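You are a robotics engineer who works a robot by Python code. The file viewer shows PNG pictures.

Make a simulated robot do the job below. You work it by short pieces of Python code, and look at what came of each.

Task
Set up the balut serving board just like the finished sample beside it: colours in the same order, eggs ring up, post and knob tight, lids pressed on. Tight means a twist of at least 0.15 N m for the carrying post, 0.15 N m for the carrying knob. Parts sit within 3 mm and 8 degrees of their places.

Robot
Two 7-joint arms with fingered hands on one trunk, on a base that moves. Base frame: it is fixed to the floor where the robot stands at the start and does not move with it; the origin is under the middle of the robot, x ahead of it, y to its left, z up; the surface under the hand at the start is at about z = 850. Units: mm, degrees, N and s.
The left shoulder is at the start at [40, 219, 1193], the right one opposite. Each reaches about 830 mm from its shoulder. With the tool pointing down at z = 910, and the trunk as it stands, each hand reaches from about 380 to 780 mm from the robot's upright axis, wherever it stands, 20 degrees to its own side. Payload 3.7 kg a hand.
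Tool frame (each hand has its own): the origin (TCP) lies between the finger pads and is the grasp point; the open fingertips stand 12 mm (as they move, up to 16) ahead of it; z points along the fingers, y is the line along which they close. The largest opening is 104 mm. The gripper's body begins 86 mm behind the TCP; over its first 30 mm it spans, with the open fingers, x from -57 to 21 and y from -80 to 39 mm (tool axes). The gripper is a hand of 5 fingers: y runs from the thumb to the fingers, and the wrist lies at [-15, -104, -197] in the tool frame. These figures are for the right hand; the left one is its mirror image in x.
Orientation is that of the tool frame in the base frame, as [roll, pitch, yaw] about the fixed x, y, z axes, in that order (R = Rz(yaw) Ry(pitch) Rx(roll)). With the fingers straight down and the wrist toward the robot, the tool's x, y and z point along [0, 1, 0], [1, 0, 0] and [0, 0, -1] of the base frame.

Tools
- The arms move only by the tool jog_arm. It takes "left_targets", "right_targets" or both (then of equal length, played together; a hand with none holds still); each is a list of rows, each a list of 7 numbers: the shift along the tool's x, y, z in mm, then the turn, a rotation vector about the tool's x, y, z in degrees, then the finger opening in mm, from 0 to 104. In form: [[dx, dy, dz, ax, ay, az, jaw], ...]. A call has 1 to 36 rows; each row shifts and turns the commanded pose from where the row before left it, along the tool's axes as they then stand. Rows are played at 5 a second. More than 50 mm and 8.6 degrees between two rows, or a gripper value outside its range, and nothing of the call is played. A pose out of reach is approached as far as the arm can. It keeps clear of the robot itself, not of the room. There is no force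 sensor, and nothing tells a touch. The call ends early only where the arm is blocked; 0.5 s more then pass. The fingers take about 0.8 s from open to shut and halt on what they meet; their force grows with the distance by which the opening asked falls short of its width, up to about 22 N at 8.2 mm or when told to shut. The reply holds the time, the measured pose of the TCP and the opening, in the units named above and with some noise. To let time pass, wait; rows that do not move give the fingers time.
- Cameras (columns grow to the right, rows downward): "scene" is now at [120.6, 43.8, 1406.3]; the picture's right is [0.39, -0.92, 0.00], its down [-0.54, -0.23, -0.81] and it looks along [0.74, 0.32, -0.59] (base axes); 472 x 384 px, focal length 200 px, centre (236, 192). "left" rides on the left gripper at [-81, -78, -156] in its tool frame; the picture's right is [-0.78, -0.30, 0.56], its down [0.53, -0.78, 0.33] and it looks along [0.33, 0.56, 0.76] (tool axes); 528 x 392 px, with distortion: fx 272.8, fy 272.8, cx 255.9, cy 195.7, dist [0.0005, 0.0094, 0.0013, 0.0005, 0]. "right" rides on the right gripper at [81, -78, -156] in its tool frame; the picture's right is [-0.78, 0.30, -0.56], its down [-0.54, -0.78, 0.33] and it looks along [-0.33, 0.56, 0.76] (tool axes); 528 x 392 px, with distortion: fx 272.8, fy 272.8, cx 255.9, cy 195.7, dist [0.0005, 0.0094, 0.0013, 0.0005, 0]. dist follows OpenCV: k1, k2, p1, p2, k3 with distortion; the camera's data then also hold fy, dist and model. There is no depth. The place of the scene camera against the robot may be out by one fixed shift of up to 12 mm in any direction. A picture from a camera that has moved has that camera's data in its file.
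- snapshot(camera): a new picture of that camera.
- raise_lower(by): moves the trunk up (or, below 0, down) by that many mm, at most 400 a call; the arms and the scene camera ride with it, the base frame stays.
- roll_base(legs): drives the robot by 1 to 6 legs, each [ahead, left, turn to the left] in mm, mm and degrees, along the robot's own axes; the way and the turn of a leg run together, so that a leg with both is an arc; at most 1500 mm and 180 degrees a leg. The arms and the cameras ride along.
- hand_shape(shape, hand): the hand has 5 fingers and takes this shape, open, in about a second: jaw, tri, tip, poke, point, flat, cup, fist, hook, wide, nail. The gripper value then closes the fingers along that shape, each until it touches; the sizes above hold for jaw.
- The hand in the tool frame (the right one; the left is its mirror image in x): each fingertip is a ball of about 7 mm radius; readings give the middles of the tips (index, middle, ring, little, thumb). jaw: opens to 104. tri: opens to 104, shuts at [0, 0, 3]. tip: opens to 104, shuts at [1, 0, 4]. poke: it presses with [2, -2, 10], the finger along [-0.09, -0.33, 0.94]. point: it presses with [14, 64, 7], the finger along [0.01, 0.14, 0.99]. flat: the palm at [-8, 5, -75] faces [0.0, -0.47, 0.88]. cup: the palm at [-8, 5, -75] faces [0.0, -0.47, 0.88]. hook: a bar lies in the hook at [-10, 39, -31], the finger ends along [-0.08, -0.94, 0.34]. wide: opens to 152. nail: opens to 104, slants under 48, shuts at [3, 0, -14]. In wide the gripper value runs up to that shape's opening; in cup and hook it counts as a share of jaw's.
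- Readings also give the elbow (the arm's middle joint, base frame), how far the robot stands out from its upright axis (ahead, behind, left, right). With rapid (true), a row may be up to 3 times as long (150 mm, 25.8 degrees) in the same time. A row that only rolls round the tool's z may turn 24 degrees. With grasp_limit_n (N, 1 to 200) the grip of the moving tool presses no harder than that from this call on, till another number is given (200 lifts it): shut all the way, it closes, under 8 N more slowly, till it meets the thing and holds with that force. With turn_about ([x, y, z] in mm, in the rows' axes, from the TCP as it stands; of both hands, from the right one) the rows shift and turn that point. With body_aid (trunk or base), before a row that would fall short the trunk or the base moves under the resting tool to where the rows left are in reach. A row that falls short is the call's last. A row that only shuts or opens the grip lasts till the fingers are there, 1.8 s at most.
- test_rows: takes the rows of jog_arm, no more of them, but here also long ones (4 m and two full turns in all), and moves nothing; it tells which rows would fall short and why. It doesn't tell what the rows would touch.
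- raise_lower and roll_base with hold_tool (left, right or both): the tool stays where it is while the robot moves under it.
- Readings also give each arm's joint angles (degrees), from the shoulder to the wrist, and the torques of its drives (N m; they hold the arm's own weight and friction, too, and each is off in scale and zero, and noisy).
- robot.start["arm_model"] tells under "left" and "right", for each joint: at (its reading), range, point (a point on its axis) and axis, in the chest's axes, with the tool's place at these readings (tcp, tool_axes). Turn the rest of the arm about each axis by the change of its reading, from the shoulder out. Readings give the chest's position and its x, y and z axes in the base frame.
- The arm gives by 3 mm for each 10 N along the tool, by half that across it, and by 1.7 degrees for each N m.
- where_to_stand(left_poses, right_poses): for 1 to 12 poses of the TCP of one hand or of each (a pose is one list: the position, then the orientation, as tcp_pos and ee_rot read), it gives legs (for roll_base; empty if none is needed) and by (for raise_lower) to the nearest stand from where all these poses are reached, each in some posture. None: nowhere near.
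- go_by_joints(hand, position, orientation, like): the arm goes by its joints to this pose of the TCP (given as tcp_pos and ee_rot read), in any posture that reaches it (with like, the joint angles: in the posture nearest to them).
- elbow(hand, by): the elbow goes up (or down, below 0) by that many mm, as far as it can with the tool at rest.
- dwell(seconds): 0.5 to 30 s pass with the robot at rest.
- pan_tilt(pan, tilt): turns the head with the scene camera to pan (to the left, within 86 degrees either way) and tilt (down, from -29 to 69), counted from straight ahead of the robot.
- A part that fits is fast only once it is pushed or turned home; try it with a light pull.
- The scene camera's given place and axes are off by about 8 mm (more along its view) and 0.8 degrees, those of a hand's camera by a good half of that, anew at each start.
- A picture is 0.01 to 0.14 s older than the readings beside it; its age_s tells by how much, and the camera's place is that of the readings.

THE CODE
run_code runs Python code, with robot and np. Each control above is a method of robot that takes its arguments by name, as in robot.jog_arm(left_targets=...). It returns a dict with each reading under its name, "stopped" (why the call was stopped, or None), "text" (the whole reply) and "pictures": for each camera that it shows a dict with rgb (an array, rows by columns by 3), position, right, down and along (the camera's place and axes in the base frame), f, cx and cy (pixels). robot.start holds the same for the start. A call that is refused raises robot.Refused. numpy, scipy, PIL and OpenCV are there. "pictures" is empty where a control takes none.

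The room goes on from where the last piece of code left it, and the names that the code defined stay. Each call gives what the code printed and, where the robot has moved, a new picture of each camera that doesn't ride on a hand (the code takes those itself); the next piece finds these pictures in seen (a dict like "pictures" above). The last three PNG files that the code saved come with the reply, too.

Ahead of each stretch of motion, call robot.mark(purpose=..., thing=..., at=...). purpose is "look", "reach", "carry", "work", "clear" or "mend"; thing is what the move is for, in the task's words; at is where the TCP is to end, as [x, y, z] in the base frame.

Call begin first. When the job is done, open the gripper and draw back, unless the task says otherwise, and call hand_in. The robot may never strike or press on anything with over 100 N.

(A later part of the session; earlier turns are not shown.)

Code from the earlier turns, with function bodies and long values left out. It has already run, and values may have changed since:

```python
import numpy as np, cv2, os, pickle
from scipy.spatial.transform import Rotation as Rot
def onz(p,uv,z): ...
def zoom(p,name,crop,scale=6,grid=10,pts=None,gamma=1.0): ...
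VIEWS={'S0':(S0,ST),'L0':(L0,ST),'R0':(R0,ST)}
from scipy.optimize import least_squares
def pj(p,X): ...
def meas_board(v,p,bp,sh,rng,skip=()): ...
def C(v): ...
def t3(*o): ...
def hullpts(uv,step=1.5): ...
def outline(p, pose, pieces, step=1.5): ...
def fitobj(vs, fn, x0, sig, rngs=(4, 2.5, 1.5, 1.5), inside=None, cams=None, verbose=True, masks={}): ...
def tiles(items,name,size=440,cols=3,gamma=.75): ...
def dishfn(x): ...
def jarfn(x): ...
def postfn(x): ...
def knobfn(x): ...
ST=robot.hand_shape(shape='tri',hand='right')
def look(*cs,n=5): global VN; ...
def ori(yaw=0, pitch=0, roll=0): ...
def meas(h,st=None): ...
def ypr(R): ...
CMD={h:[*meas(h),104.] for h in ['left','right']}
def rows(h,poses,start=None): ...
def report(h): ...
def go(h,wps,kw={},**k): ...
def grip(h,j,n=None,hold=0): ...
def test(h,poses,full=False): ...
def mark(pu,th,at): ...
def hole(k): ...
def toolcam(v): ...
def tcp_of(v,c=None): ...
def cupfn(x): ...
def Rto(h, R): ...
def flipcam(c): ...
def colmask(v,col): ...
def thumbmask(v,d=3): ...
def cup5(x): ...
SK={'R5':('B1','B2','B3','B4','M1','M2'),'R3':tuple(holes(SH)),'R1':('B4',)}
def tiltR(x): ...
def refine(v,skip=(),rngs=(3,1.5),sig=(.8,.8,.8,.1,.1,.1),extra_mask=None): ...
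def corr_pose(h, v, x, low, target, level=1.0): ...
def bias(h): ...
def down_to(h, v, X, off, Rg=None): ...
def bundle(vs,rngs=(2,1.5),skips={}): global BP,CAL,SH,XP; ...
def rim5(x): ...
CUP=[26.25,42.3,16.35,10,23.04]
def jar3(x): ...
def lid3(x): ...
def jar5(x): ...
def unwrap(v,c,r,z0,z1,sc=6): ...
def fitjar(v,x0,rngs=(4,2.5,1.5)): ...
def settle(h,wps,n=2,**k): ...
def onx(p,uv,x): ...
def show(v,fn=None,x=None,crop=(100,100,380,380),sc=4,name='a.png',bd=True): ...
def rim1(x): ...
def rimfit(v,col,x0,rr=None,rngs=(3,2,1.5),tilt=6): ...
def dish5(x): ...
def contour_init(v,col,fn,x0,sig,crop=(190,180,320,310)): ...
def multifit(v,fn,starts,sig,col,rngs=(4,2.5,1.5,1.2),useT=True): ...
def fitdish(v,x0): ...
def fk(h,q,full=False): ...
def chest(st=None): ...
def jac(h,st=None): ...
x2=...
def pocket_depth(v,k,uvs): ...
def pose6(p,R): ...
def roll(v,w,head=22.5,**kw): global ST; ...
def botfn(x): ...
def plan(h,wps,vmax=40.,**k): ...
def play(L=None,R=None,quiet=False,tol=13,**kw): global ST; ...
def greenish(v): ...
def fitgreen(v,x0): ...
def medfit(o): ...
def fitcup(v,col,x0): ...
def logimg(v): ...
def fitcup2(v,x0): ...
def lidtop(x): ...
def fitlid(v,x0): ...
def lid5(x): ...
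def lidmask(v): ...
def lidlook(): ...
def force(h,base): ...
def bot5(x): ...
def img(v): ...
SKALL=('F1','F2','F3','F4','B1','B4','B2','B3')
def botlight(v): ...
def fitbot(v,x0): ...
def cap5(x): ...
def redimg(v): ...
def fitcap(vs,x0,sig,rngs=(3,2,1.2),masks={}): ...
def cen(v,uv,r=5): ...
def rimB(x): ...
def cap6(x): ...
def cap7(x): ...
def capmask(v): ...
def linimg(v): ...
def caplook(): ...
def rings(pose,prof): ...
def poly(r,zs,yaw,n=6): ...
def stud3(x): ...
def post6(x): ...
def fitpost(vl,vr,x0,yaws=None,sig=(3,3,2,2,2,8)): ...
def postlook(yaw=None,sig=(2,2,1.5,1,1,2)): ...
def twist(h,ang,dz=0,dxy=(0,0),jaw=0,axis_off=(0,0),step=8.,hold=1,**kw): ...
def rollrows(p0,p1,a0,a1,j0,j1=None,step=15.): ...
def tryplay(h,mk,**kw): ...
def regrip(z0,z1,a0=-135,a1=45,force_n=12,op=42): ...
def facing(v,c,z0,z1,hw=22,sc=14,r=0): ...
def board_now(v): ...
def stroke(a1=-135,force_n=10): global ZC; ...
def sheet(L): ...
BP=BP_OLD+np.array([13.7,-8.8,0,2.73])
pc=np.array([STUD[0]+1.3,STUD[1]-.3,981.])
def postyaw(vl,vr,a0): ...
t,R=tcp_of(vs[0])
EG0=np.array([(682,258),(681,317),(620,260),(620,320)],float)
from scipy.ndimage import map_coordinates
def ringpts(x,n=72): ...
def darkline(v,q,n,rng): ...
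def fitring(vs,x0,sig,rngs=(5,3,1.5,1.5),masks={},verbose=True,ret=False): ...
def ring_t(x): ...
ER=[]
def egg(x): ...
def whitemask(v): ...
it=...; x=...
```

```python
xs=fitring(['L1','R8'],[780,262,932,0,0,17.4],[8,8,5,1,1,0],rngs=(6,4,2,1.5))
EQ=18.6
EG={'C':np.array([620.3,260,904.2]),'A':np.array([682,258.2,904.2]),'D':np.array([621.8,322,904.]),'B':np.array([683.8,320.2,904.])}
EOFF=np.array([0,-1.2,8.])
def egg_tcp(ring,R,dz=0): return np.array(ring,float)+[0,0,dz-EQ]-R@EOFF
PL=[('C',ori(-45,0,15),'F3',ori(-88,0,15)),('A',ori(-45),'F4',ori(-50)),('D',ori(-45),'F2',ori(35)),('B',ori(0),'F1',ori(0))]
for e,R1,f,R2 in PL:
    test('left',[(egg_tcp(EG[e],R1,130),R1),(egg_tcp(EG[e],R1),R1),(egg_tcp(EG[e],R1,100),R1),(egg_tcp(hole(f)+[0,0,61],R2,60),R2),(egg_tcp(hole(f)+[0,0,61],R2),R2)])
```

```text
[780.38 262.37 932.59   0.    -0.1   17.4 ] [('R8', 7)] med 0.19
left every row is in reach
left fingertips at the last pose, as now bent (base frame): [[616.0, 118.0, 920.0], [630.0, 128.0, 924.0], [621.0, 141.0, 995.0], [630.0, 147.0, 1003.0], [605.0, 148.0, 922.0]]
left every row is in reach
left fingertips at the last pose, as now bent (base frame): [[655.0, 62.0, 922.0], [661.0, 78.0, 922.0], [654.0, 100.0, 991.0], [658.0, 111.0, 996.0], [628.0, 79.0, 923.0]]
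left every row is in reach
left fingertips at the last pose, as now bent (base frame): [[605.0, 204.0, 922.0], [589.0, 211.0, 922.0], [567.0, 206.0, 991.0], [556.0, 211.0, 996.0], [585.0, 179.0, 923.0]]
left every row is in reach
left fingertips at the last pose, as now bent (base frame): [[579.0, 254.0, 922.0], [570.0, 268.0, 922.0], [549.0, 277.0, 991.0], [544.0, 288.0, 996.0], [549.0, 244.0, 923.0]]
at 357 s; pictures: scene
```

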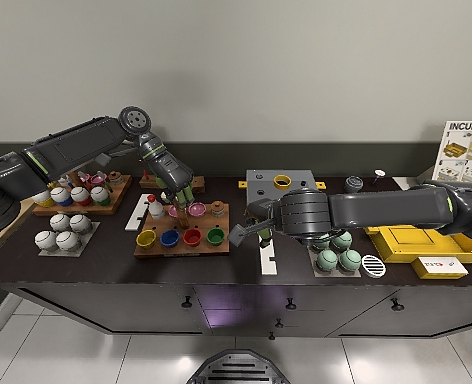

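```python
mark('clear','carrying post',pc+[0,0,55])
p,Rg,_=CMD['left']
play(L=[(p,Rg,50)],quiet=True)
R1=ori(-45,0,15);h1=egg_tcp(EG['C'],R1,48)+[1,1,-3]
mark('reach','egg',h1)
settle('left',[(p+[0,0,62],ori(-115),56,30),(np.array([625,200,1035]),ori(-55,0,10),60),(h1+[0,0,30],R1,60),(h1,R1,60,20)],n=1)
vs=look('left');v=vs[0]
x=fitring([v],[*EG['C'],0,0,17.4],[3,3,1,3,3,0],masks={v:thumbmask(v)})
t,R=tcp_of(v);print(t,ypr(R),R.T@(x[:3]-[0,0,EQ]-t))
zoom(VIEWS[v][0],'a.png',(130,100,450,392),3,grid=20,gamma=.8,pts=np.vstack([pj(C(v),ringpts(x,36))]+[pj(C(v),ringpts([*EG[k],0,0,17.4],18)) for k in 'ABD']))
```

```text
18 rows, t 363.0 trunk [-430.0, 41.0]
left meas [619.96 258.1  944.  ] [-45.15   0.19  14.9 ] cmd [620.68 258.69 938.33] [-45.  -0.  15.] open 59.0 J [79.5, 94.7, -89.7, 97.0, 111.0, -44.7, -58.2]
Traceback (most recent call last):
  File "code122", line 8, in <module>
    x=fitring([v],[*EG['C'],0,0,17.4],[3,3,1,3,3,0],masks={v:thumbmask(v)})
                                                             ~~~~~~~~~^^^
  File "code17", line 12, in thumbmask
    hsv=cv2.cvtColor(VIEWS[v][0]['rgb'],cv2.COLOR_RGB2HSV).astype(int);m=(hsv[...,0]>33)&(hsv[...,0]<52)&(hsv[...,1]>70)&(hsv[...,2]>50)
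                     ~~~~~^^^
KeyError: 'L'
at 363 s; pictures: scene
```

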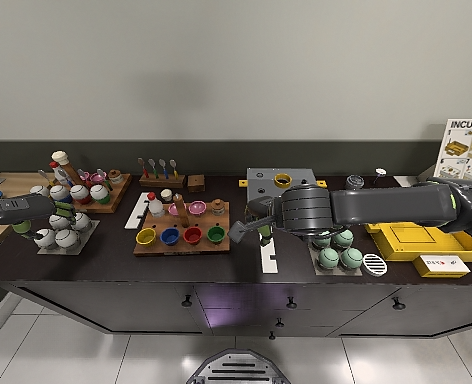

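```python
v=vs;print(v)
def egglook(v,x0,sig=(3,3,1,3,3,0),others='',name='a.png',crop=(130,100,450,392)):
    x=fitring([v],[*x0[:3],0,0,17.4],sig,masks={v:thumbmask(v)})
    t,R=tcp_of(v);print('tcp',t,ypr(R),'egg centre in tool',R.T@(x[:3]-EQ*tiltR(x)[:,2]-t))
    zoom(VIEWS[v][0],name,crop,3,grid=20,gamma=.8,pts=np.vstack([pj(C(v),ringpts(x,36))]+[a for a,_ in outline(C(v),*egg([*x[:5],23.3,27.7,34]),5)]+[pj(C(v),ringpts([*EG[k],0,0,17.4],18)) for k in others]));return x
x=egglook(v,EG['C'],others='ABD')
```

```text
L78
[621.85 260.86 905.18   0.28  -2.22  17.4 ] [('L78', 39)] med 0.04
tcp [619.38 256.89 943.35] [-45.12   0.18  14.92] egg centre in tool [-9.65 -0.79 56.16]
at 363 s; pictures: a.png
```

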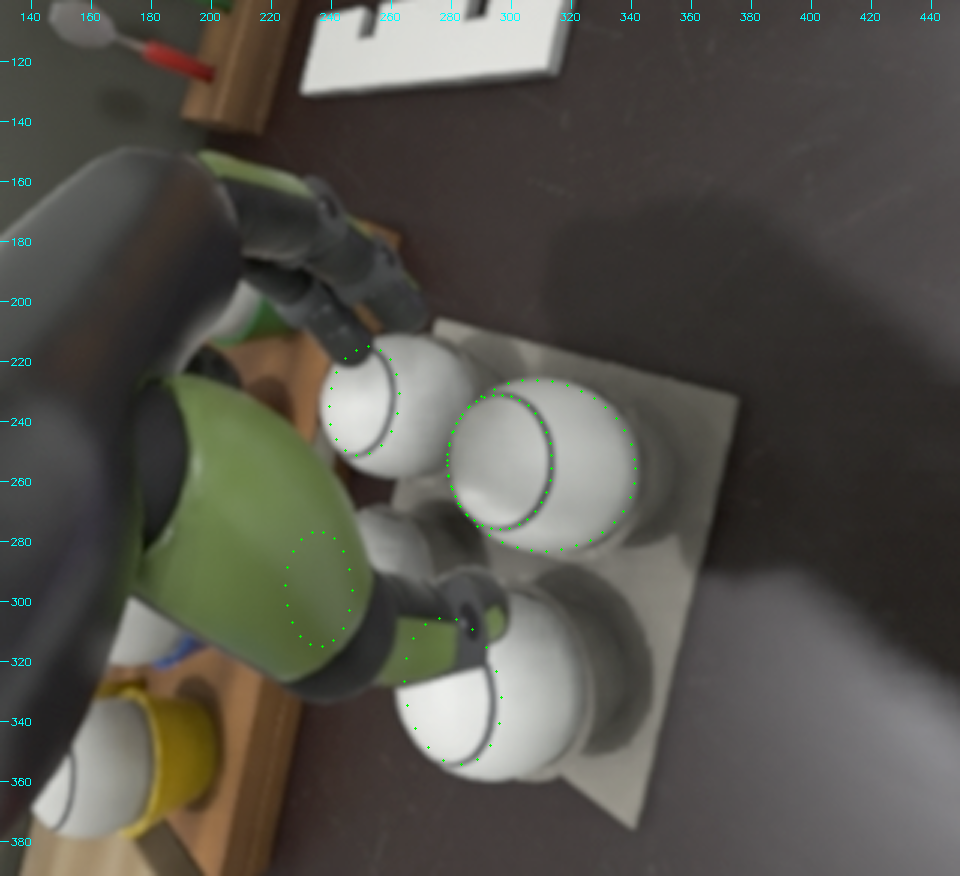

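```python
g=down_to('left',v,x[:3]-EQ*tiltR(x)[:,2],EOFF);print(g)
mark('reach','egg',g)
settle('left',[(g+[0,0,25],None,None,20),(g,None,None,12)],n=1)
v=look('left');x1=egglook(v,x,sig=(2,2,1.5,2,2,0),others='ABD')
```

```text
[623.25 260.46 889.31]
6 rows, t 364.3 trunk [-427.0, 45.0]
left meas [621.13 259.88 893.4 ] [-45.   -0.   14.9] cmd [623.25 260.46 889.31] [-45.  -0.  15.] open 59.0 J [74.8, 91.8, -94.0, 93.5, 115.2, -36.6, -64.4]
[621.77 260.64 903.93   0.27  -0.65  17.4 ] [('L79', 33)] med 0.01
tcp [623.62 259.49 891.72] [-45.     0.04  14.9 ] egg centre in tool [-1.92 -2.05  6.1 ]
at 364 s; pictures: scene, a.png
```

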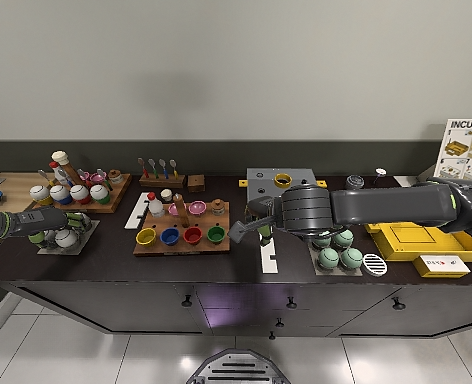

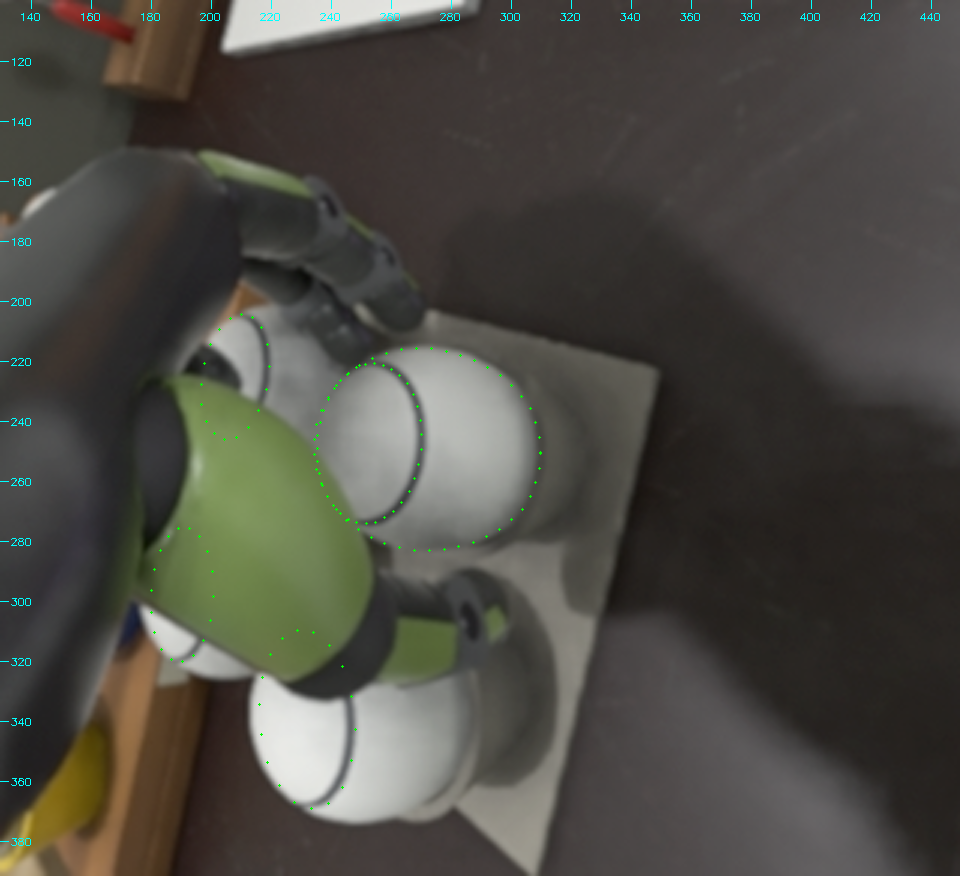

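```python
grip('left',0,5)
tgt=hole('F3')+[0,0,61.7]
mark('carry','egg',egg_tcp(tgt,ori(-88,0,15)))
p=CMD['left'][0]
R2=ori(-88,0,15);h2=egg_tcp(tgt,R2,36)+[1,1,-4]
v=look('left');x1=egglook(v,x1,sig=(2,2,1.5,2,2,0),others='ABD')
```

```text
1 rows, t 365.6 trunk [-427.0, 45.0]
left meas [623.64 261.23 893.4 ] [-45.   -0.   14.9] cmd [623.25 260.46 889.31] [-45.  -0.  15.] open 40.7 J [74.8, 91.9, -94.0, 93.5, 115.2, -36.7, -64.4]
tips [[-9.2, 25.0, 4.0], [7.8, 23.8, 4.4], [25.2, -7.1, -55.7], [36.5, -7.6, -62.0], [-0.2, -31.6, 2.4]]
[621.56 260.72 903.39   0.7    0.14  17.4 ] [('L80', 34)] med 0.01
tcp [623.73 259.36 892.37] [-45.01   0.09  14.94] egg centre in tool [-2.38 -2.7   7.2 ]
at 366 s; pictures: scene, a.png
```

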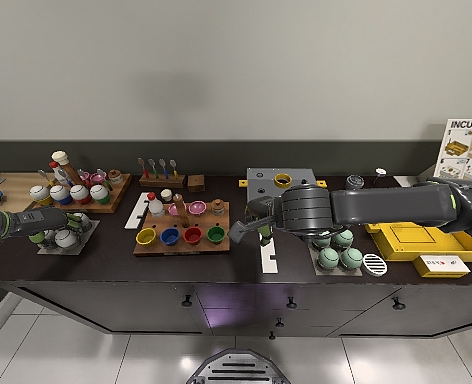

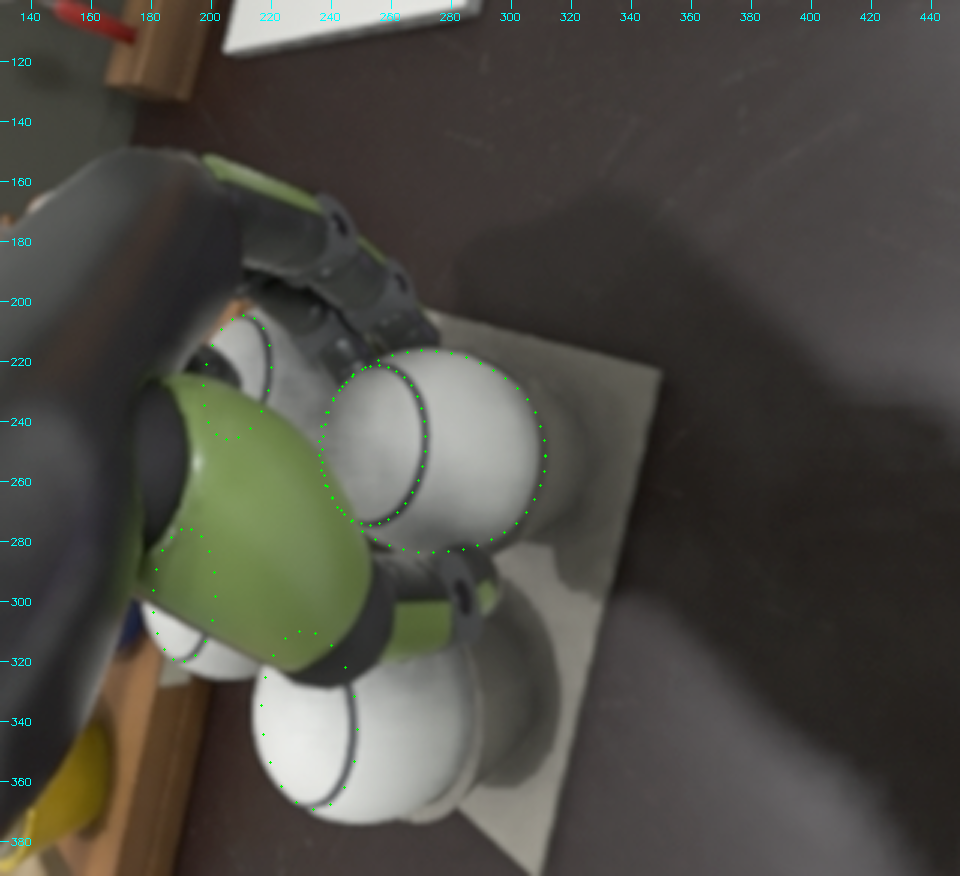

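```python
settle('left',[(p+[0,0,75],None,None,22),(np.array([608,60,972]),R2,None,40),(h2+[-4,0,14],R2,None,36),(h2,R2,None,14)],n=1)
vs=look('left','right')
for k in vs: SK[k]=SKALL;refine(k,SKALL,sig=(1.5,1.5,1.5,.15,.15,.15))
def egg2(vs,x0,sig=(2,2,2,4,4,0)):
    x=fitring(vs,[*x0[:3],0,0,17.4],sig,masks={k:thumbmask(k) for k in vs if k[0]=='L'})
    t,R=tcp_of(vs[0]);print('tcp',t,ypr(R),'egg centre in tool',R.T@(x[:3]-EQ*tiltR(x)[:,2]-t))
    for k,nm in zip(vs,('a.png','b.png')):
        q=pj(C(k),x[None,:3])[0];cr=(int(max(0,q[0]-130)),int(max(0,q[1]-110)),int(min(528,q[0]+130)),int(min(392,q[1]+110)))
        zoom(VIEWS[k][0],nm,cr,4,grid=20,gamma=.8,pts=np.vstack([pj(C(k),ringpts(x,36))]+[a for a,_ in outline(C(k),*egg([*x[:5],23.3,27.7,34]),5)]))
    return x
t,R=tcp_of(vs[0]);x=egg2(vs,t+R@[-2.4,-2.7,7]+[0,0,EQ]);print(x[:3]-tgt)
```

```text
19 rows, t 369.7 trunk [-427.0, 45.0]
left meas [ 620.37 -111.71  956.7 ] [-87.9  -0.   14.7] cmd [ 621.9  -110.06  953.66] [-88.  -0.  15.] open 40.0 J [83.2, 57.9, -89.7, 118.5, 91.3, -48.0, -34.9]
L81 board pts 19 med 0.14 [-2.43  0.61 -1.01 -0.01  0.13  0.03]
R81 board pts 61 med 0.06 [ 0.22 -0.35  0.12 -0.04 -0.06  0.03]
[ 617.13 -110.12  967.      2.38   -1.47   17.4 ] [('L81', 32), ('R81', 17)] med 0.25
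tcp [ 618.87 -112.64  955.81] [-88.05   0.11  14.65] egg centre in tool [-2.98 -3.35  6.84]
[-5.8  -0.33 34.48]
at 370 s; pictures: scene, a.png, b.png
```

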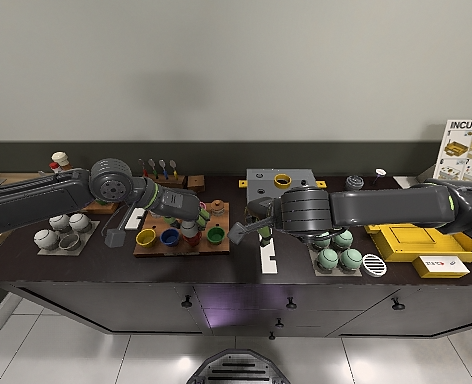

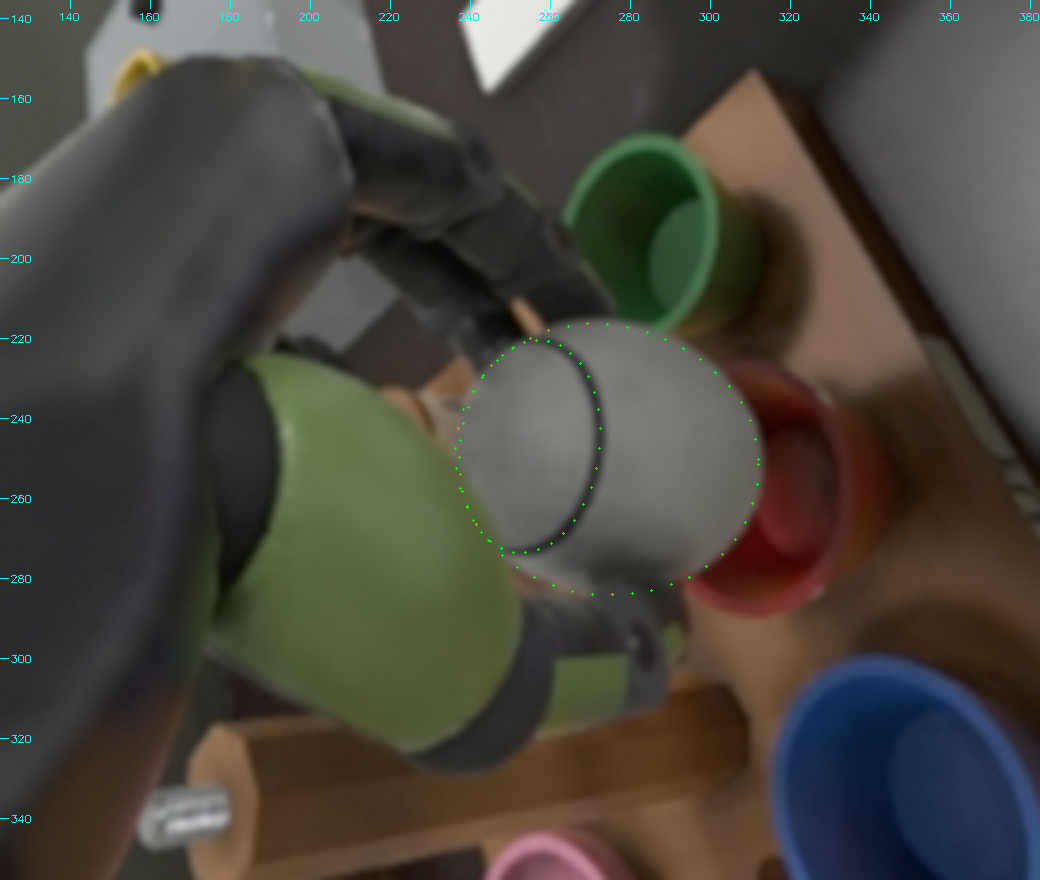

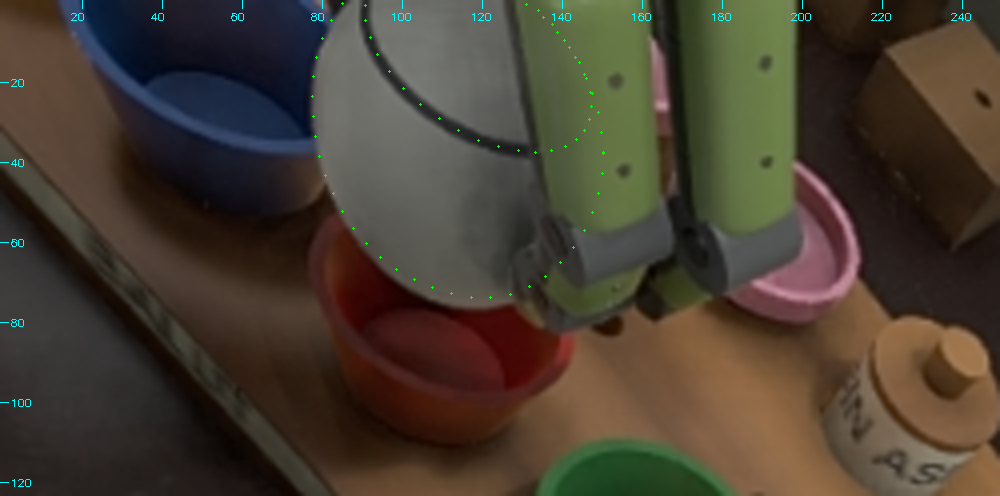

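```python
CU={}
for f,col in (('F1','yellow'),('F2','blue'),('F3','red'),('F4','green')):
    vv={'F1':['L75','L74'][:1],'F2':['L75','R77','L77'],'F3':['L75','L76','L77','R77'],'F4':['R77','R76','L81']}[f]
    try:
        xx=fitobj(vv,rim5,[*hole(f)[:2],BP[2]+30,0,0],[1.5,1.5,1,1,1],rngs=(2,1.2));CU[f]=xx;print(f,xx[:3]-hole(f))
    except Exception as e: print(f,e)
```

```text
F1 not enough values to unpack (expected 2, got 0)
F2 not enough values to unpack (expected 2, got 0)
F3 not enough values to unpack (expected 2, got 0)
F4 not enough values to unpack (expected 2, got 0)
at 370 s; pictures: none, as the robot has not moved
```

```python
print(CUP);it=[]
for f in ('F1','F2','F3','F4'):
    vv={'F1':['L75'],'F2':['L75','R77','L81'],'F3':['L75','L76','L77','R77'],'F4':['R77','R76','L81']}[f]
    xx=fitobj(vv,rim5,[*hole(f)[:2],BP[2]+30,0,0,CUP[0],CUP[4]],[1.5,1.5,.5,1,1,0,0],rngs=(1.5,1.));CU[f]=xx;print(f,xx[:3]-hole(f));it+=[(k,*rim5(xx)) for k in vv[:2]]
tiles(it,'a.png',size=330,cols=4)
```

```text
[26.25, 42.3, 16.35, 10, 23.04]
[618.29  22.67 900.84  -0.37  -0.06  26.25  23.04] n 310 med 0.08 sd [0.04 0.03 0.2  0.41 0.4 ]
F1 [ 0.68  0.55 30.01]
[620.38 -44.65 900.98   0.78  -0.01  26.25  23.04] n 678 med 0.17 sd [0.03 0.02 0.04 0.11 0.09]
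F2 [ 0.12 -0.82 30.16]
[ 623.55 -109.36  900.77   -0.03    0.14   26.25   23.04] n 778 med 0.10 sd [0.02 0.02 0.03 0.09 0.11]
F3 [ 0.63  0.43 29.94]
[ 626.76 -175.53  900.89    0.16    0.22   26.25   23.04] n 558 med 0.12 sd [0.04 0.03 0.06 0.12 0.1 ]
F4 [ 1.18  0.21 30.06]
at 370 s; pictures: a.png
```

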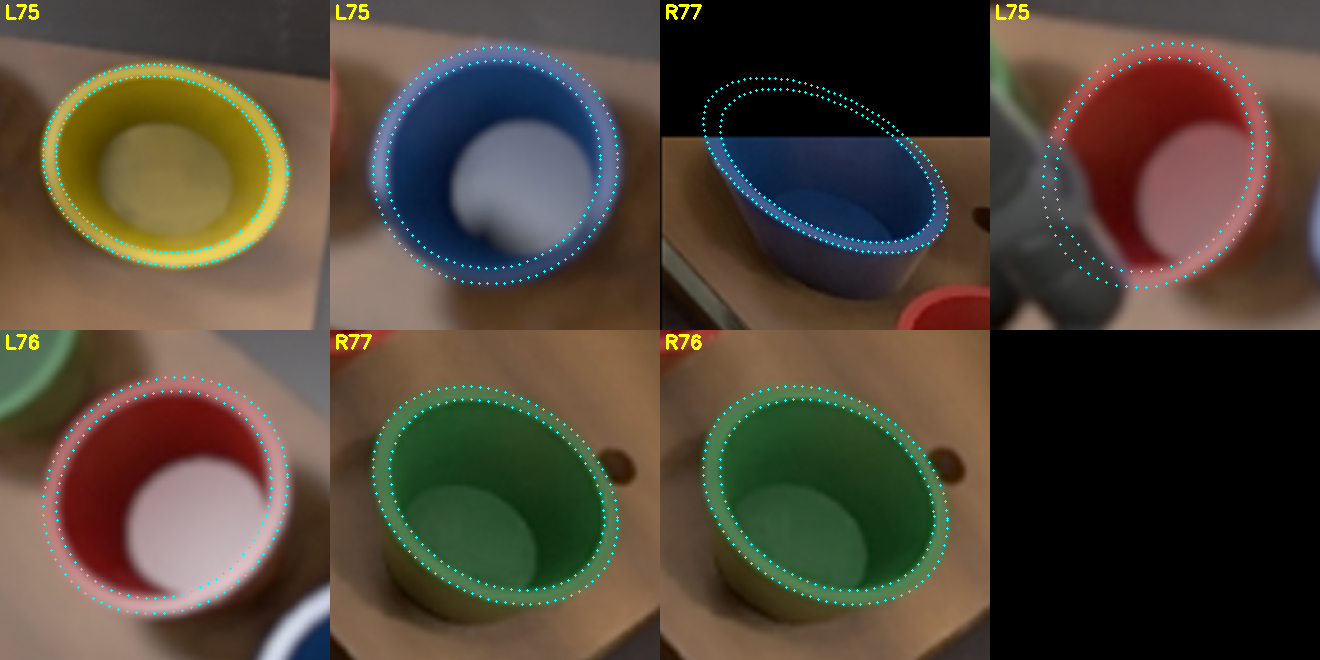

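```python
def seat(f,dz=0): return np.array([CU[f][0],CU[f][1],931.2-EQ+dz])
def cen(x): return x[:3]-EQ*tiltR(x)[:,2]
def look2(sig=(1.5,1.5,1.5,.15,.15,.15)):
    vs=look('left','right')
    for k in vs: SK[k]=SKALL;refine(k,SKALL,sig=sig)
    return vs
d=seat('F3',6)-cen(x);p=CMD['left'][0];print(d)
settle('left',[(p+d+[0,0,14],None,None,12),(p+d,None,None,8)],n=1)
vs=look2();t,R=tcp_of(vs[0]);x=egg2(vs,t+R@[-2.8,-3,7]+[0,0,EQ]);print(cen(x)-seat('F3'))
```

```text
[  5.95  -0.01 -29.83]
5 rows, t 371.0 trunk [-427.0, 45.0]
left meas [ 628.16 -111.47  929.7 ] [-87.9  -0.   14.7] cmd [ 627.84 -110.07  923.83] [-88.  -0.  15.] open 39.2 J [79.9, 56.7, -90.8, 116.0, 89.1, -45.4, -36.7]
L82 board pts 35 med 0.07 [-2.35 -0.39 -0.91  0.03  0.03 -0.04]
R82 board pts 54 med 0.05 [ 0.21 -0.39  0.4  -0.04 -0.04  0.03]
[ 623.37 -111.1   939.82    1.51   -2.16   17.4 ] [('L82', 23), ('R82', 18)] med 0.05
tcp [ 624.93 -113.02  928.96] [-88.08   0.02  14.6 ] egg centre in tool [-2.69 -2.44  7.28]
[ 0.53 -1.25  8.64]
at 371 s; pictures: scene, a.png, b.png
```

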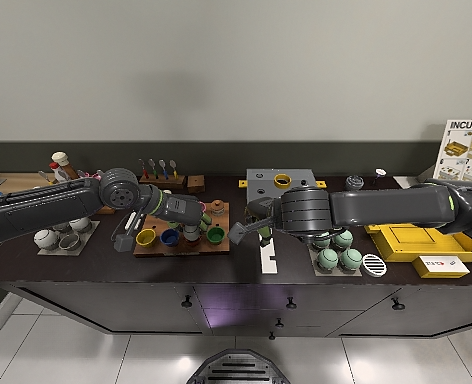

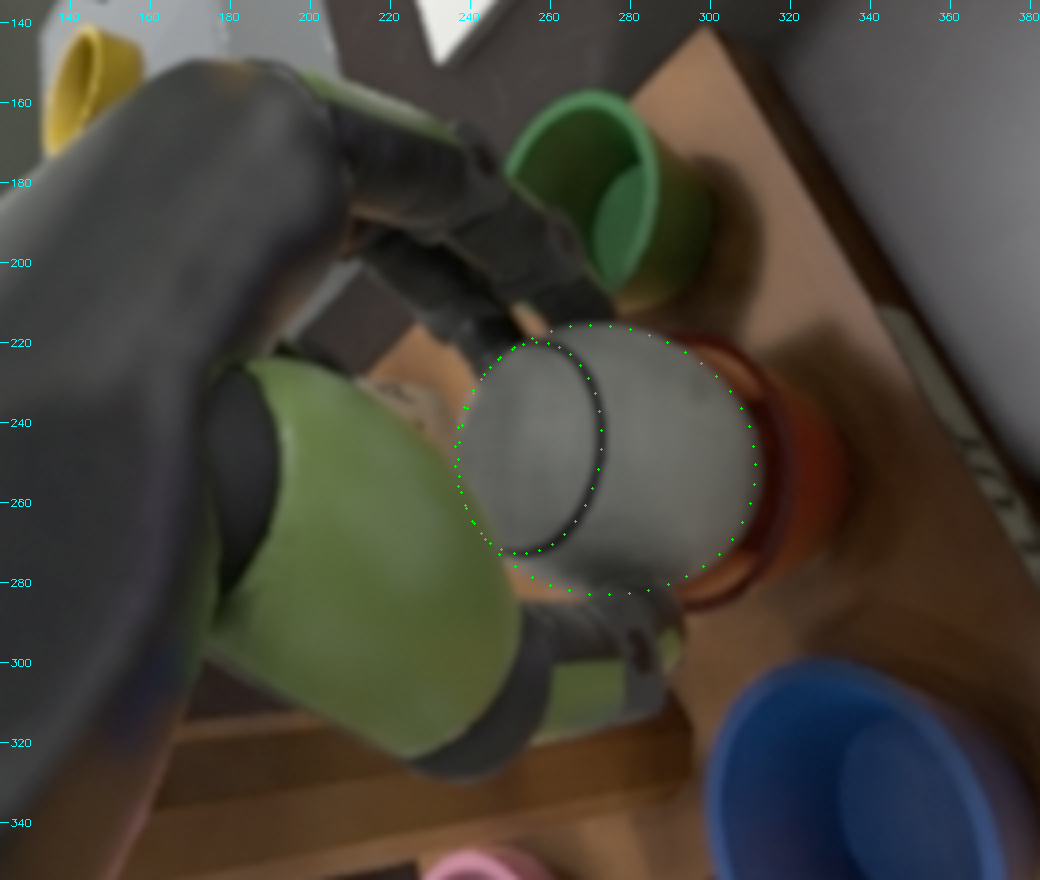

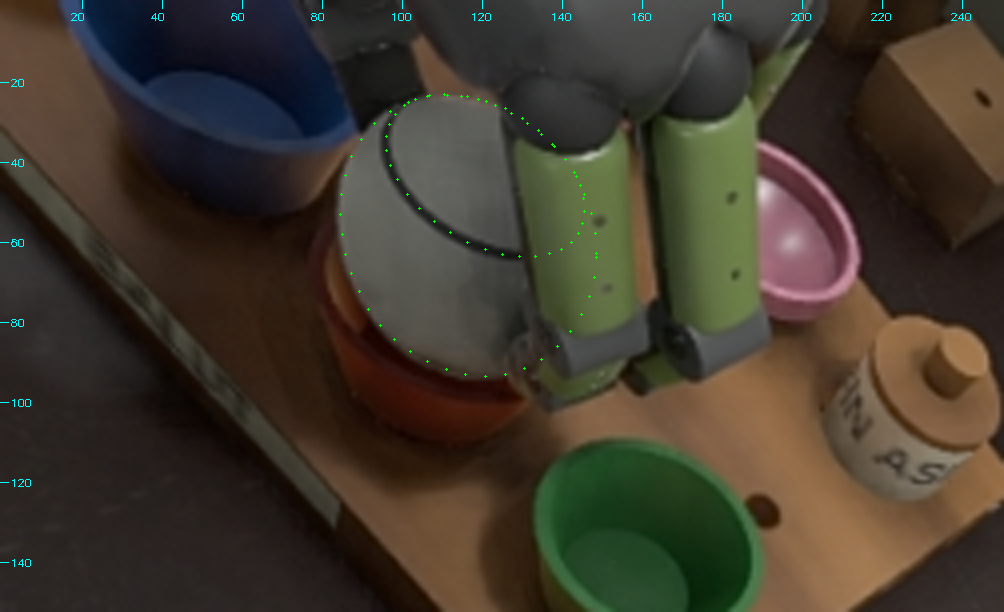

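```python
d=seat('F3',0)-cen(x)+[0.2,-.3,0];p=CMD['left'][0];print(d)
settle('left',[(p+d,None,None,5)],n=1)
vs=look2();t,R=tcp_of(vs[0]);x=egg2(vs,t+R@[-2.8,-3,7]+[0,0,EQ]);print(cen(x)-seat('F3'),ST['left_fingertips'])
```

```text
[-0.33  0.95 -8.64]
3 rows, t 371.7 trunk [-427.0, 45.0]
left meas [ 628.02 -110.22  920.9 ] [-88.   -0.   14.8] cmd [ 627.52 -109.12  915.19] [-88.  -0.  15.] open 39.2 J [78.7, 56.8, -91.2, 115.8, 88.2, -44.3, -37.1]
L83 board pts 13 med 0.05 [ 0.76  1.36 -0.66  0.07 -0.02  0.05]
R83 board pts 54 med 0.06 [ 0.27 -0.38  0.32 -0.04 -0.03  0.02]
[ 626.61 -109.38  931.14    1.01   -1.54   17.4 ] [('L83', 17)] med 0.01
tcp [ 628.38 -111.27  920.5 ] [-87.94   0.11  14.87] egg centre in tool [-3.18 -2.27  7.38]
[ 3.56  0.3  -0.05] [[-9.2, 25.0, 4.0], [8.6, 24.2, 4.2], [24.9, -4.7, -63.8], [37.4, -6.1, -69.3], [-0.1, -30.8, 2.9]]
at 372 s; pictures: scene, a.png, b.png
```

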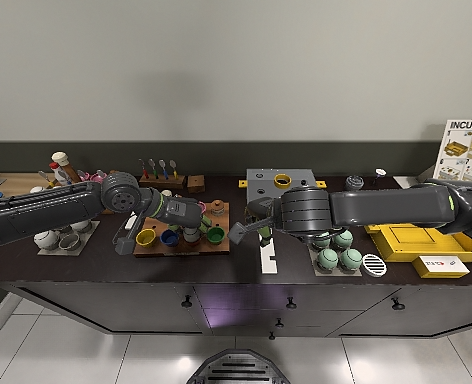

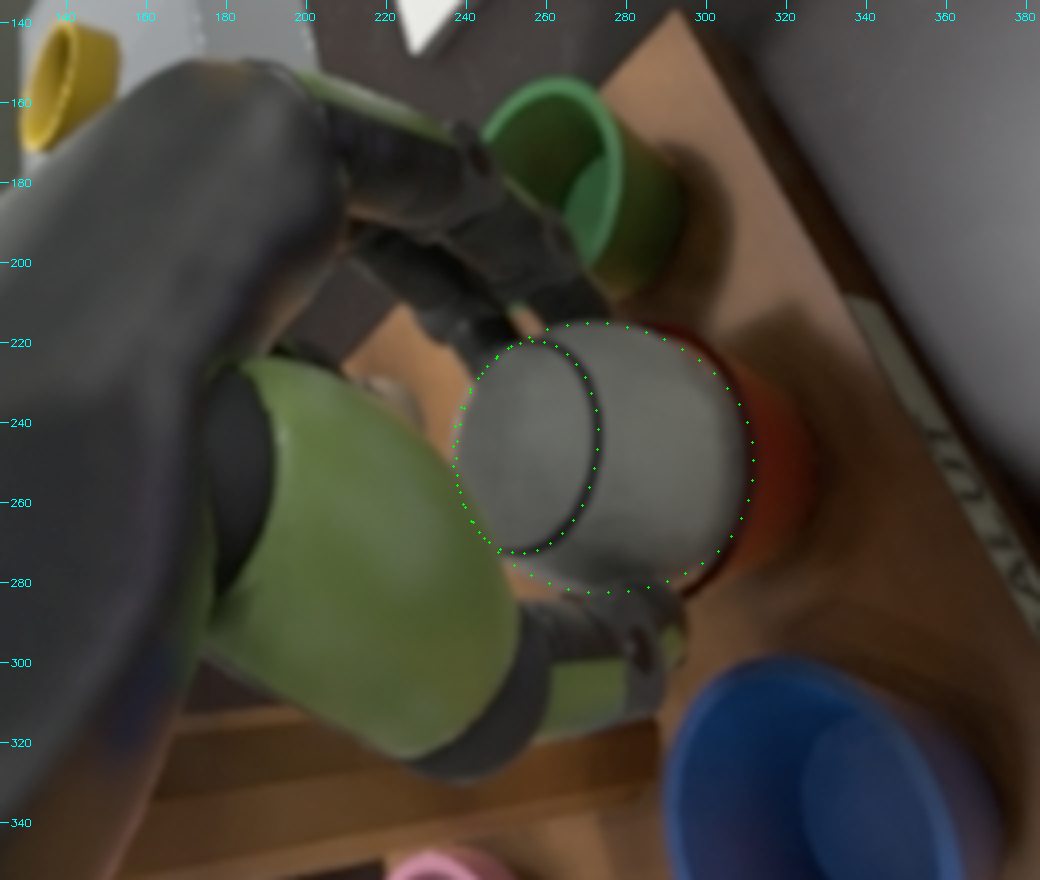

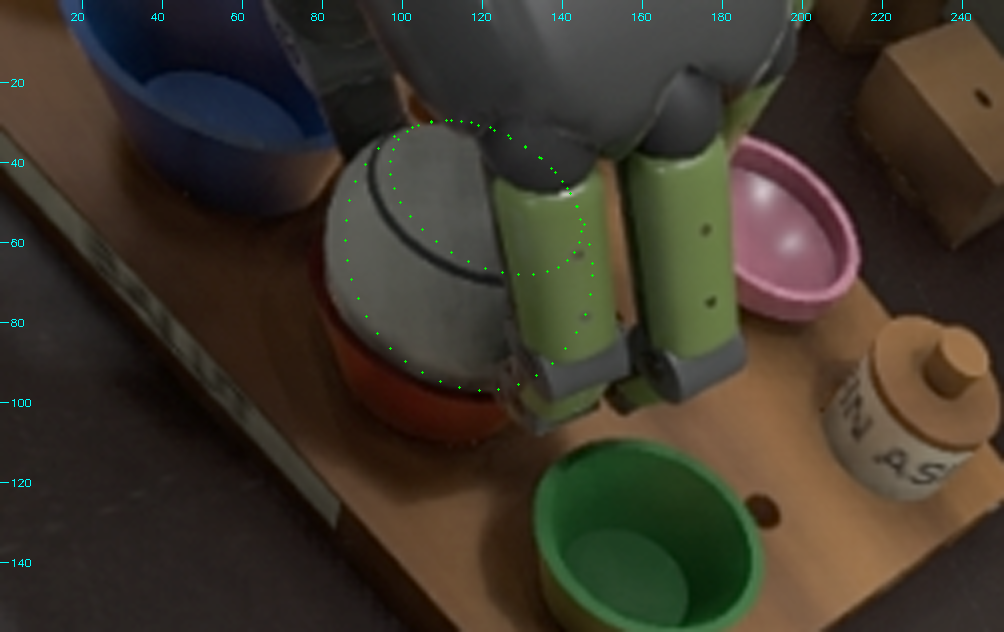

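```python
x=fitring([vs[1]],[*(seat('F3')+[0,0,EQ]),0,0,17.4],(2,2,2,2,2,0));print(cen(x)-seat('F3'))
x2=fitobj([vs[1]],lambda y:egg([*y[:5],23.3,27.7,34]),x[:5],[1,1,1,1,1],rngs=(2,1.2),inside=whitemask);print(cen(x2)-seat('F3'))
tiles([(vs[1],*ring_t(x)),(vs[1],*egg([*x[:5],23.3,27.7,34]))],'a.png',cols=2,size=500)
```

```text
[ 622.63 -109.8   930.35    0.27   -0.26   17.4 ] [('R83', 15)] med 0.01
[-0.83 -0.36 -0.85]
Traceback (most recent call last):
  File "code131", line 2, in <module>
    x2=fitobj([vs[1]],lambda y:egg([*y[:5],23.3,27.7,34]),x[:5],[1,1,1,1,1],rngs=(2,1.2),inside=whitemask);print(cen(x2)-seat('F3'))
  File "code11", line 45, in fitobj
    so=least_squares(f,x[free],diff_step=None,max_nfev=15);x[free]=so.x
  File "code11", line 43, in f
    xx=x.copy();xx[free]=y;e=raw(xx);sc=max(.35,rng/4)
                             ~~~^^^^
  File "code11", line 41, in raw
    return np.concatenate([(pj(cams[v],Ps[i])@n.T).max(0)-(E*n).sum(1) for v,i,E,n in M])
           ~~~~~~~~~~~~~~^^^^^^^^^^^^^^^^^^^^^^^^^^^^^^^^^^^^^^^^^^^^^^^^^^^^^^^^^^^^^^^^
ValueError: need at least one array to concatenate
at 372 s; pictures: none, as the robot has not moved
```

```python
p,Rg,_=CMD['left'];mark('clear','egg',p+[0,0,55])
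play(L=[(p,Rg,58)],quiet=True)
R1=ori(-20);h1=egg_tcp(EG['A'],R1,48)+[1.5,1,-4]
mark('reach','egg',h1)
settle('left',[(p+[-3,0,62],None,60,24),(np.array([612,40,985]),ori(-65,0,8),60),(h1+[-5,-10,35],R1,60),(h1,R1,60,20)],n=1)
v=look('left');x=egglook(v,EG['A'],others='BD')
```

```text
18 rows, t 376.8 trunk [-427.0, 45.0]
left meas [684.91 258.9  943.7 ] [-20.1  -0.1  -0.4] cmd [684.63 258.79 937.6 ] [-20.  -0.   0.] open 57.9 J [74.7, 81.6, -81.7, 81.9, 104.6, -48.7, -26.4]
[681.82 258.63 903.43  -0.37   1.    17.4 ] [('L84', 45)] med 0.01
tcp [685.15 257.84 941.44] [-19.91  -0.17  -0.37] egg centre in tool [-0.25 -3.5  56.62]
at 377 s; pictures: scene, a.png
```

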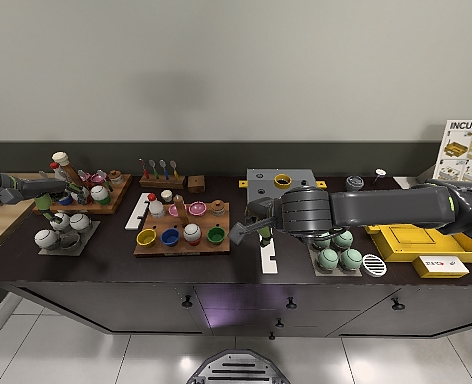

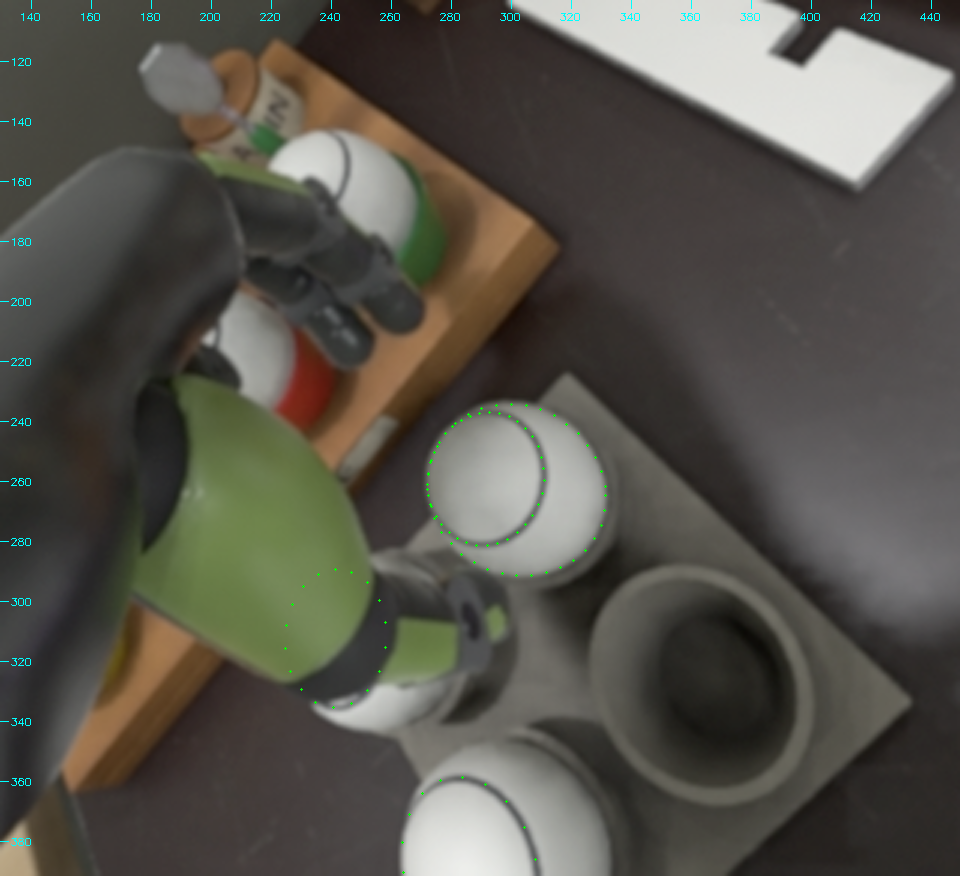

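```python
def pick_egg(v,x,others=''):
    g=down_to('left',v,cen(x),EOFF+[0,0,.3]);print(g)
    mark('reach','egg',g)
    settle('left',[(g+[0,0,25],None,None,20),(g,None,None,12)],n=1)
    v=look('left');x1=egglook(v,x,sig=(2,2,1.5,2,2,0),others=others)
    t,R=tcp_of(v);o=R.T@(cen(x1)-t)
    if abs(o[0])<3.5 and -4.5<o[1]<2 and 4<o[2]<10.5:
        grip('left',0,5);v=look('left');x1=egglook(v,x1,sig=(2,2,1.5,2,2,0),others=others);t,R=tcp_of(v);o=R.T@(cen(x1)-t)
    else: print('NOT GRIPPED')
    return x1,o
x1,o=pick_egg(v,x,'BD')
```

```text
[682.14 259.09 889.29]
6 rows, t 378.2 trunk [-430.0, 41.0]
left meas [681.27 257.16 893.3 ] [-20.1  -0.1  -0.4] cmd [682.14 259.09 889.29] [-20.  -0.   0.] open 57.9 J [68.5, 80.3, -83.5, 80.5, 107.2, -41.2, -29.9]
[683.64 258.15 903.56   0.11  -0.03  17.4 ] [('L85', 32)] med 0.00
tcp [683.36 256.43 891.94] [-19.93  -0.12  -0.36] egg centre in tool [ 1.8  -0.32  6.96]
1 rows, t 379.7 trunk [-430.0, 41.0]
left meas [681.31 257.26 893.8 ] [-20.1  -0.1  -0.4] cmd [682.14 259.09 889.29] [-20.  -0.   0.] open 40.8 J [68.5, 80.3, -83.4, 80.5, 107.2, -41.2, -29.9]
tips [[-9.0, 27.6, 3.9], [8.9, 27.7, 5.1], [24.9, -7.2, -60.2], [36.1, -8.7, -66.5], [0.2, -29.8, 3.1]]
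[683.33 258.4  903.48   0.01  -0.05  17.4 ] [('L86', 32)] med 0.00
tcp [683.31 256.46 892.51] [-19.93  -0.1   -0.32] egg centre in tool [ 1.88 -0.61  7.62]
at 380 s; pictures: scene, a.png
```

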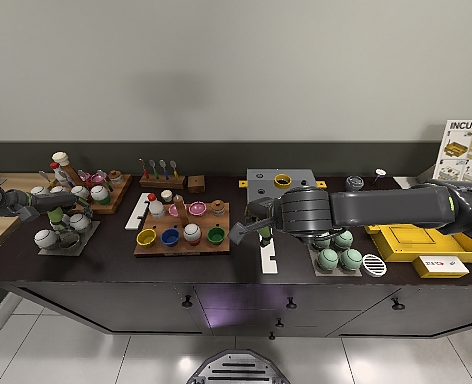

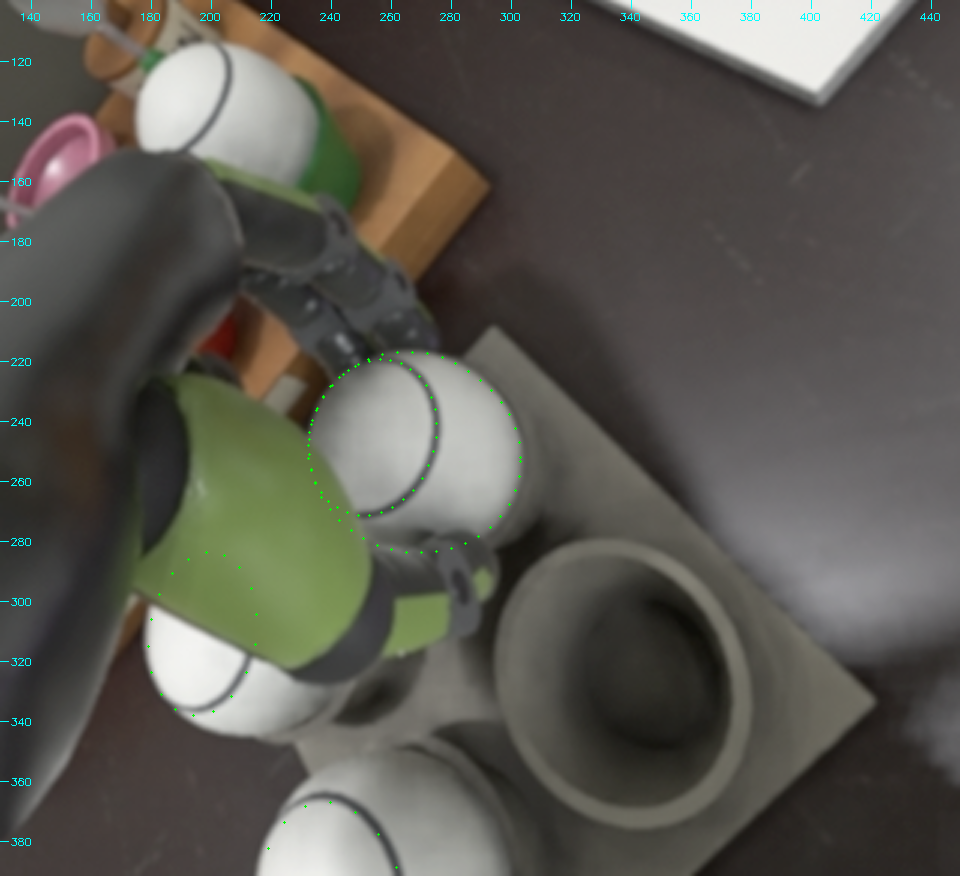

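```python
RP=(np.array([600,-400,1000.]),ori(72));test('right',[RP])
def hover_for(f,R2,o,dz): return seat(f,dz)-R2@o+[1.5,1.2,-4.5]
R2=ori(-50);h2=hover_for('F4',R2,o,26);p=CMD['left'][0]
mark('carry','egg',h2-[0,0,26])
Lp=plan('left',[(p+[0,0,70],None,None,22),(np.array([600,40,1000]),R2,None,42),(np.array([h2[0]-12,h2[1],1000]),R2,None,40),(h2+[0,0,18],R2,None,24),(h2,R2,None,12)])
Rp=plan('right',[(RP[0],RP[1],40)],vmax=20);print(len(Lp),len(Rp))
play(L=Lp+[Lp[-1]],R=Rp)
vs=look2();t,R=tcp_of(vs[0]);x=egg2(vs,t+R@o+[0,0,EQ]);print(cen(x)-seat('F4'))
```

```text
right right hand would fall short: row 1 (row 1: joint 7 at its end (1 is at the shoulder); short by 27.0 mm and 12.0 degrees; another posture of the arm reaches the last pose; with body_aid the robot looks for a place from which the rows are in reach)
right fingertips at the last pose, as now bent (base frame): [[692.0, -114.0, 992.0], [709.0, -114.0, 992.0], [728.0, -145.0, 1052.0], [739.0, -146.0, 1059.0], [705.0, -167.0, 994.0]]
20 10
STOPPED/OFF time_s: 382.4
left_tcp_pos: [534.5, 351.9, 990.5]
left_ee_rot: [180.0, 0.3, 73.2]
left_opening: 41.3
left_shape: tri
left_fingertips: [[-9.7, 26.3, 4.1], [8.7, 26.5, 4.1], [25.0, -4.9, -63.4], [34.9, -6.4, -69.0], [0.2, -29.8, 3.1]]
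left_joint angles: [75.1, 85.7, -75.0, 108.6, 101.2, -55.2, -20.1]
left_joint torques: [5.62, 4.32, 5.44, -0.3, 0.31, 1.05, -0.04]
left_elbow: [145.1, 378.5, 1185.5]
right_tcp_pos: [691.4, -118.1, 988.6]
right_ee_rot: [-179.0, 0.3, 172.2]
right_opening: 38.6
right_shape: tri
right_fingertips: [[8.5, 26.4, 4.2], [-8.4, 25.9, 4.0], [-24.9, -5.5, -55.3], [-36.6, -8.6, -61.4], [-0.1, -26.7, 2.3]]
right_joint angles: [114.7, 56.1, -120.1, 124.6, -88.6, 39.0, -173.1]
right_joint torques: [13.59, -3.14, 7.24, -1.39, -0.03, -0.56, 0.02]
right_elbow: [653.4, -502.7, 1261.6]
right hand out of reach, approached as far as the arm can: row 8 (row 8: joint 7 at its end (1 is at the shoulder); short by 14.0 mm and 6.0 degrees)
left joints allow a turn about the tool's z of: [160.0, -170.0]
right joints allow a turn about the tool's z of: [350.0, 0.0]
trunk travel left (down, up): [-430.0, 41.0]
robot x, y, heading: [270.4, -146.6, 22.4]
stands out: [493.0, 323.0, 597.0, 544.0]
chest position: [273.0, -145.3, 1190.1]
chest axes: [[0.925, 0.38, -0.0018], [-0.38, 0.925, -0.0009], [0.0013, 0.0015, 1.0]]
head pan, tilt: [0.0, 44.9]
left meas [628.48 120.57 990.5 ] [-39.3   0.   -0.3] cmd [ 627.22 -176.    941.72] [-50.  -0.   0.] open 41.3 J [75.1, 85.7, -75.0, 108.6, 101.2, -55.2, -20.1]
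right meas [ 593.58 -373.7   988.6 ] [59.69 -1.   -0.3 ] cmd [ 600. -400. 1000.] [72. -0.  0.] open 38.6 J [114.7, 56.1, -120.1, 124.6, -88.6, 39.0, -173.1]
Traceback (most recent call last):
  File "code134", line 7, in <module>
    play(L=Lp+[Lp[-1]],R=Rp)
    ~~~~^^^^^^^^^^^^^^^^^^^^
  File "code54", line 12, in play
    print('STOPPED/OFF',ST['text']);[report(h) for h in d];raise RuntimeError('stopped')
                                                           ^^^^^^^^^^^^^^^^^^^^^^^^^^^^^
RuntimeError: stopped
at 382 s; pictures: scene
```

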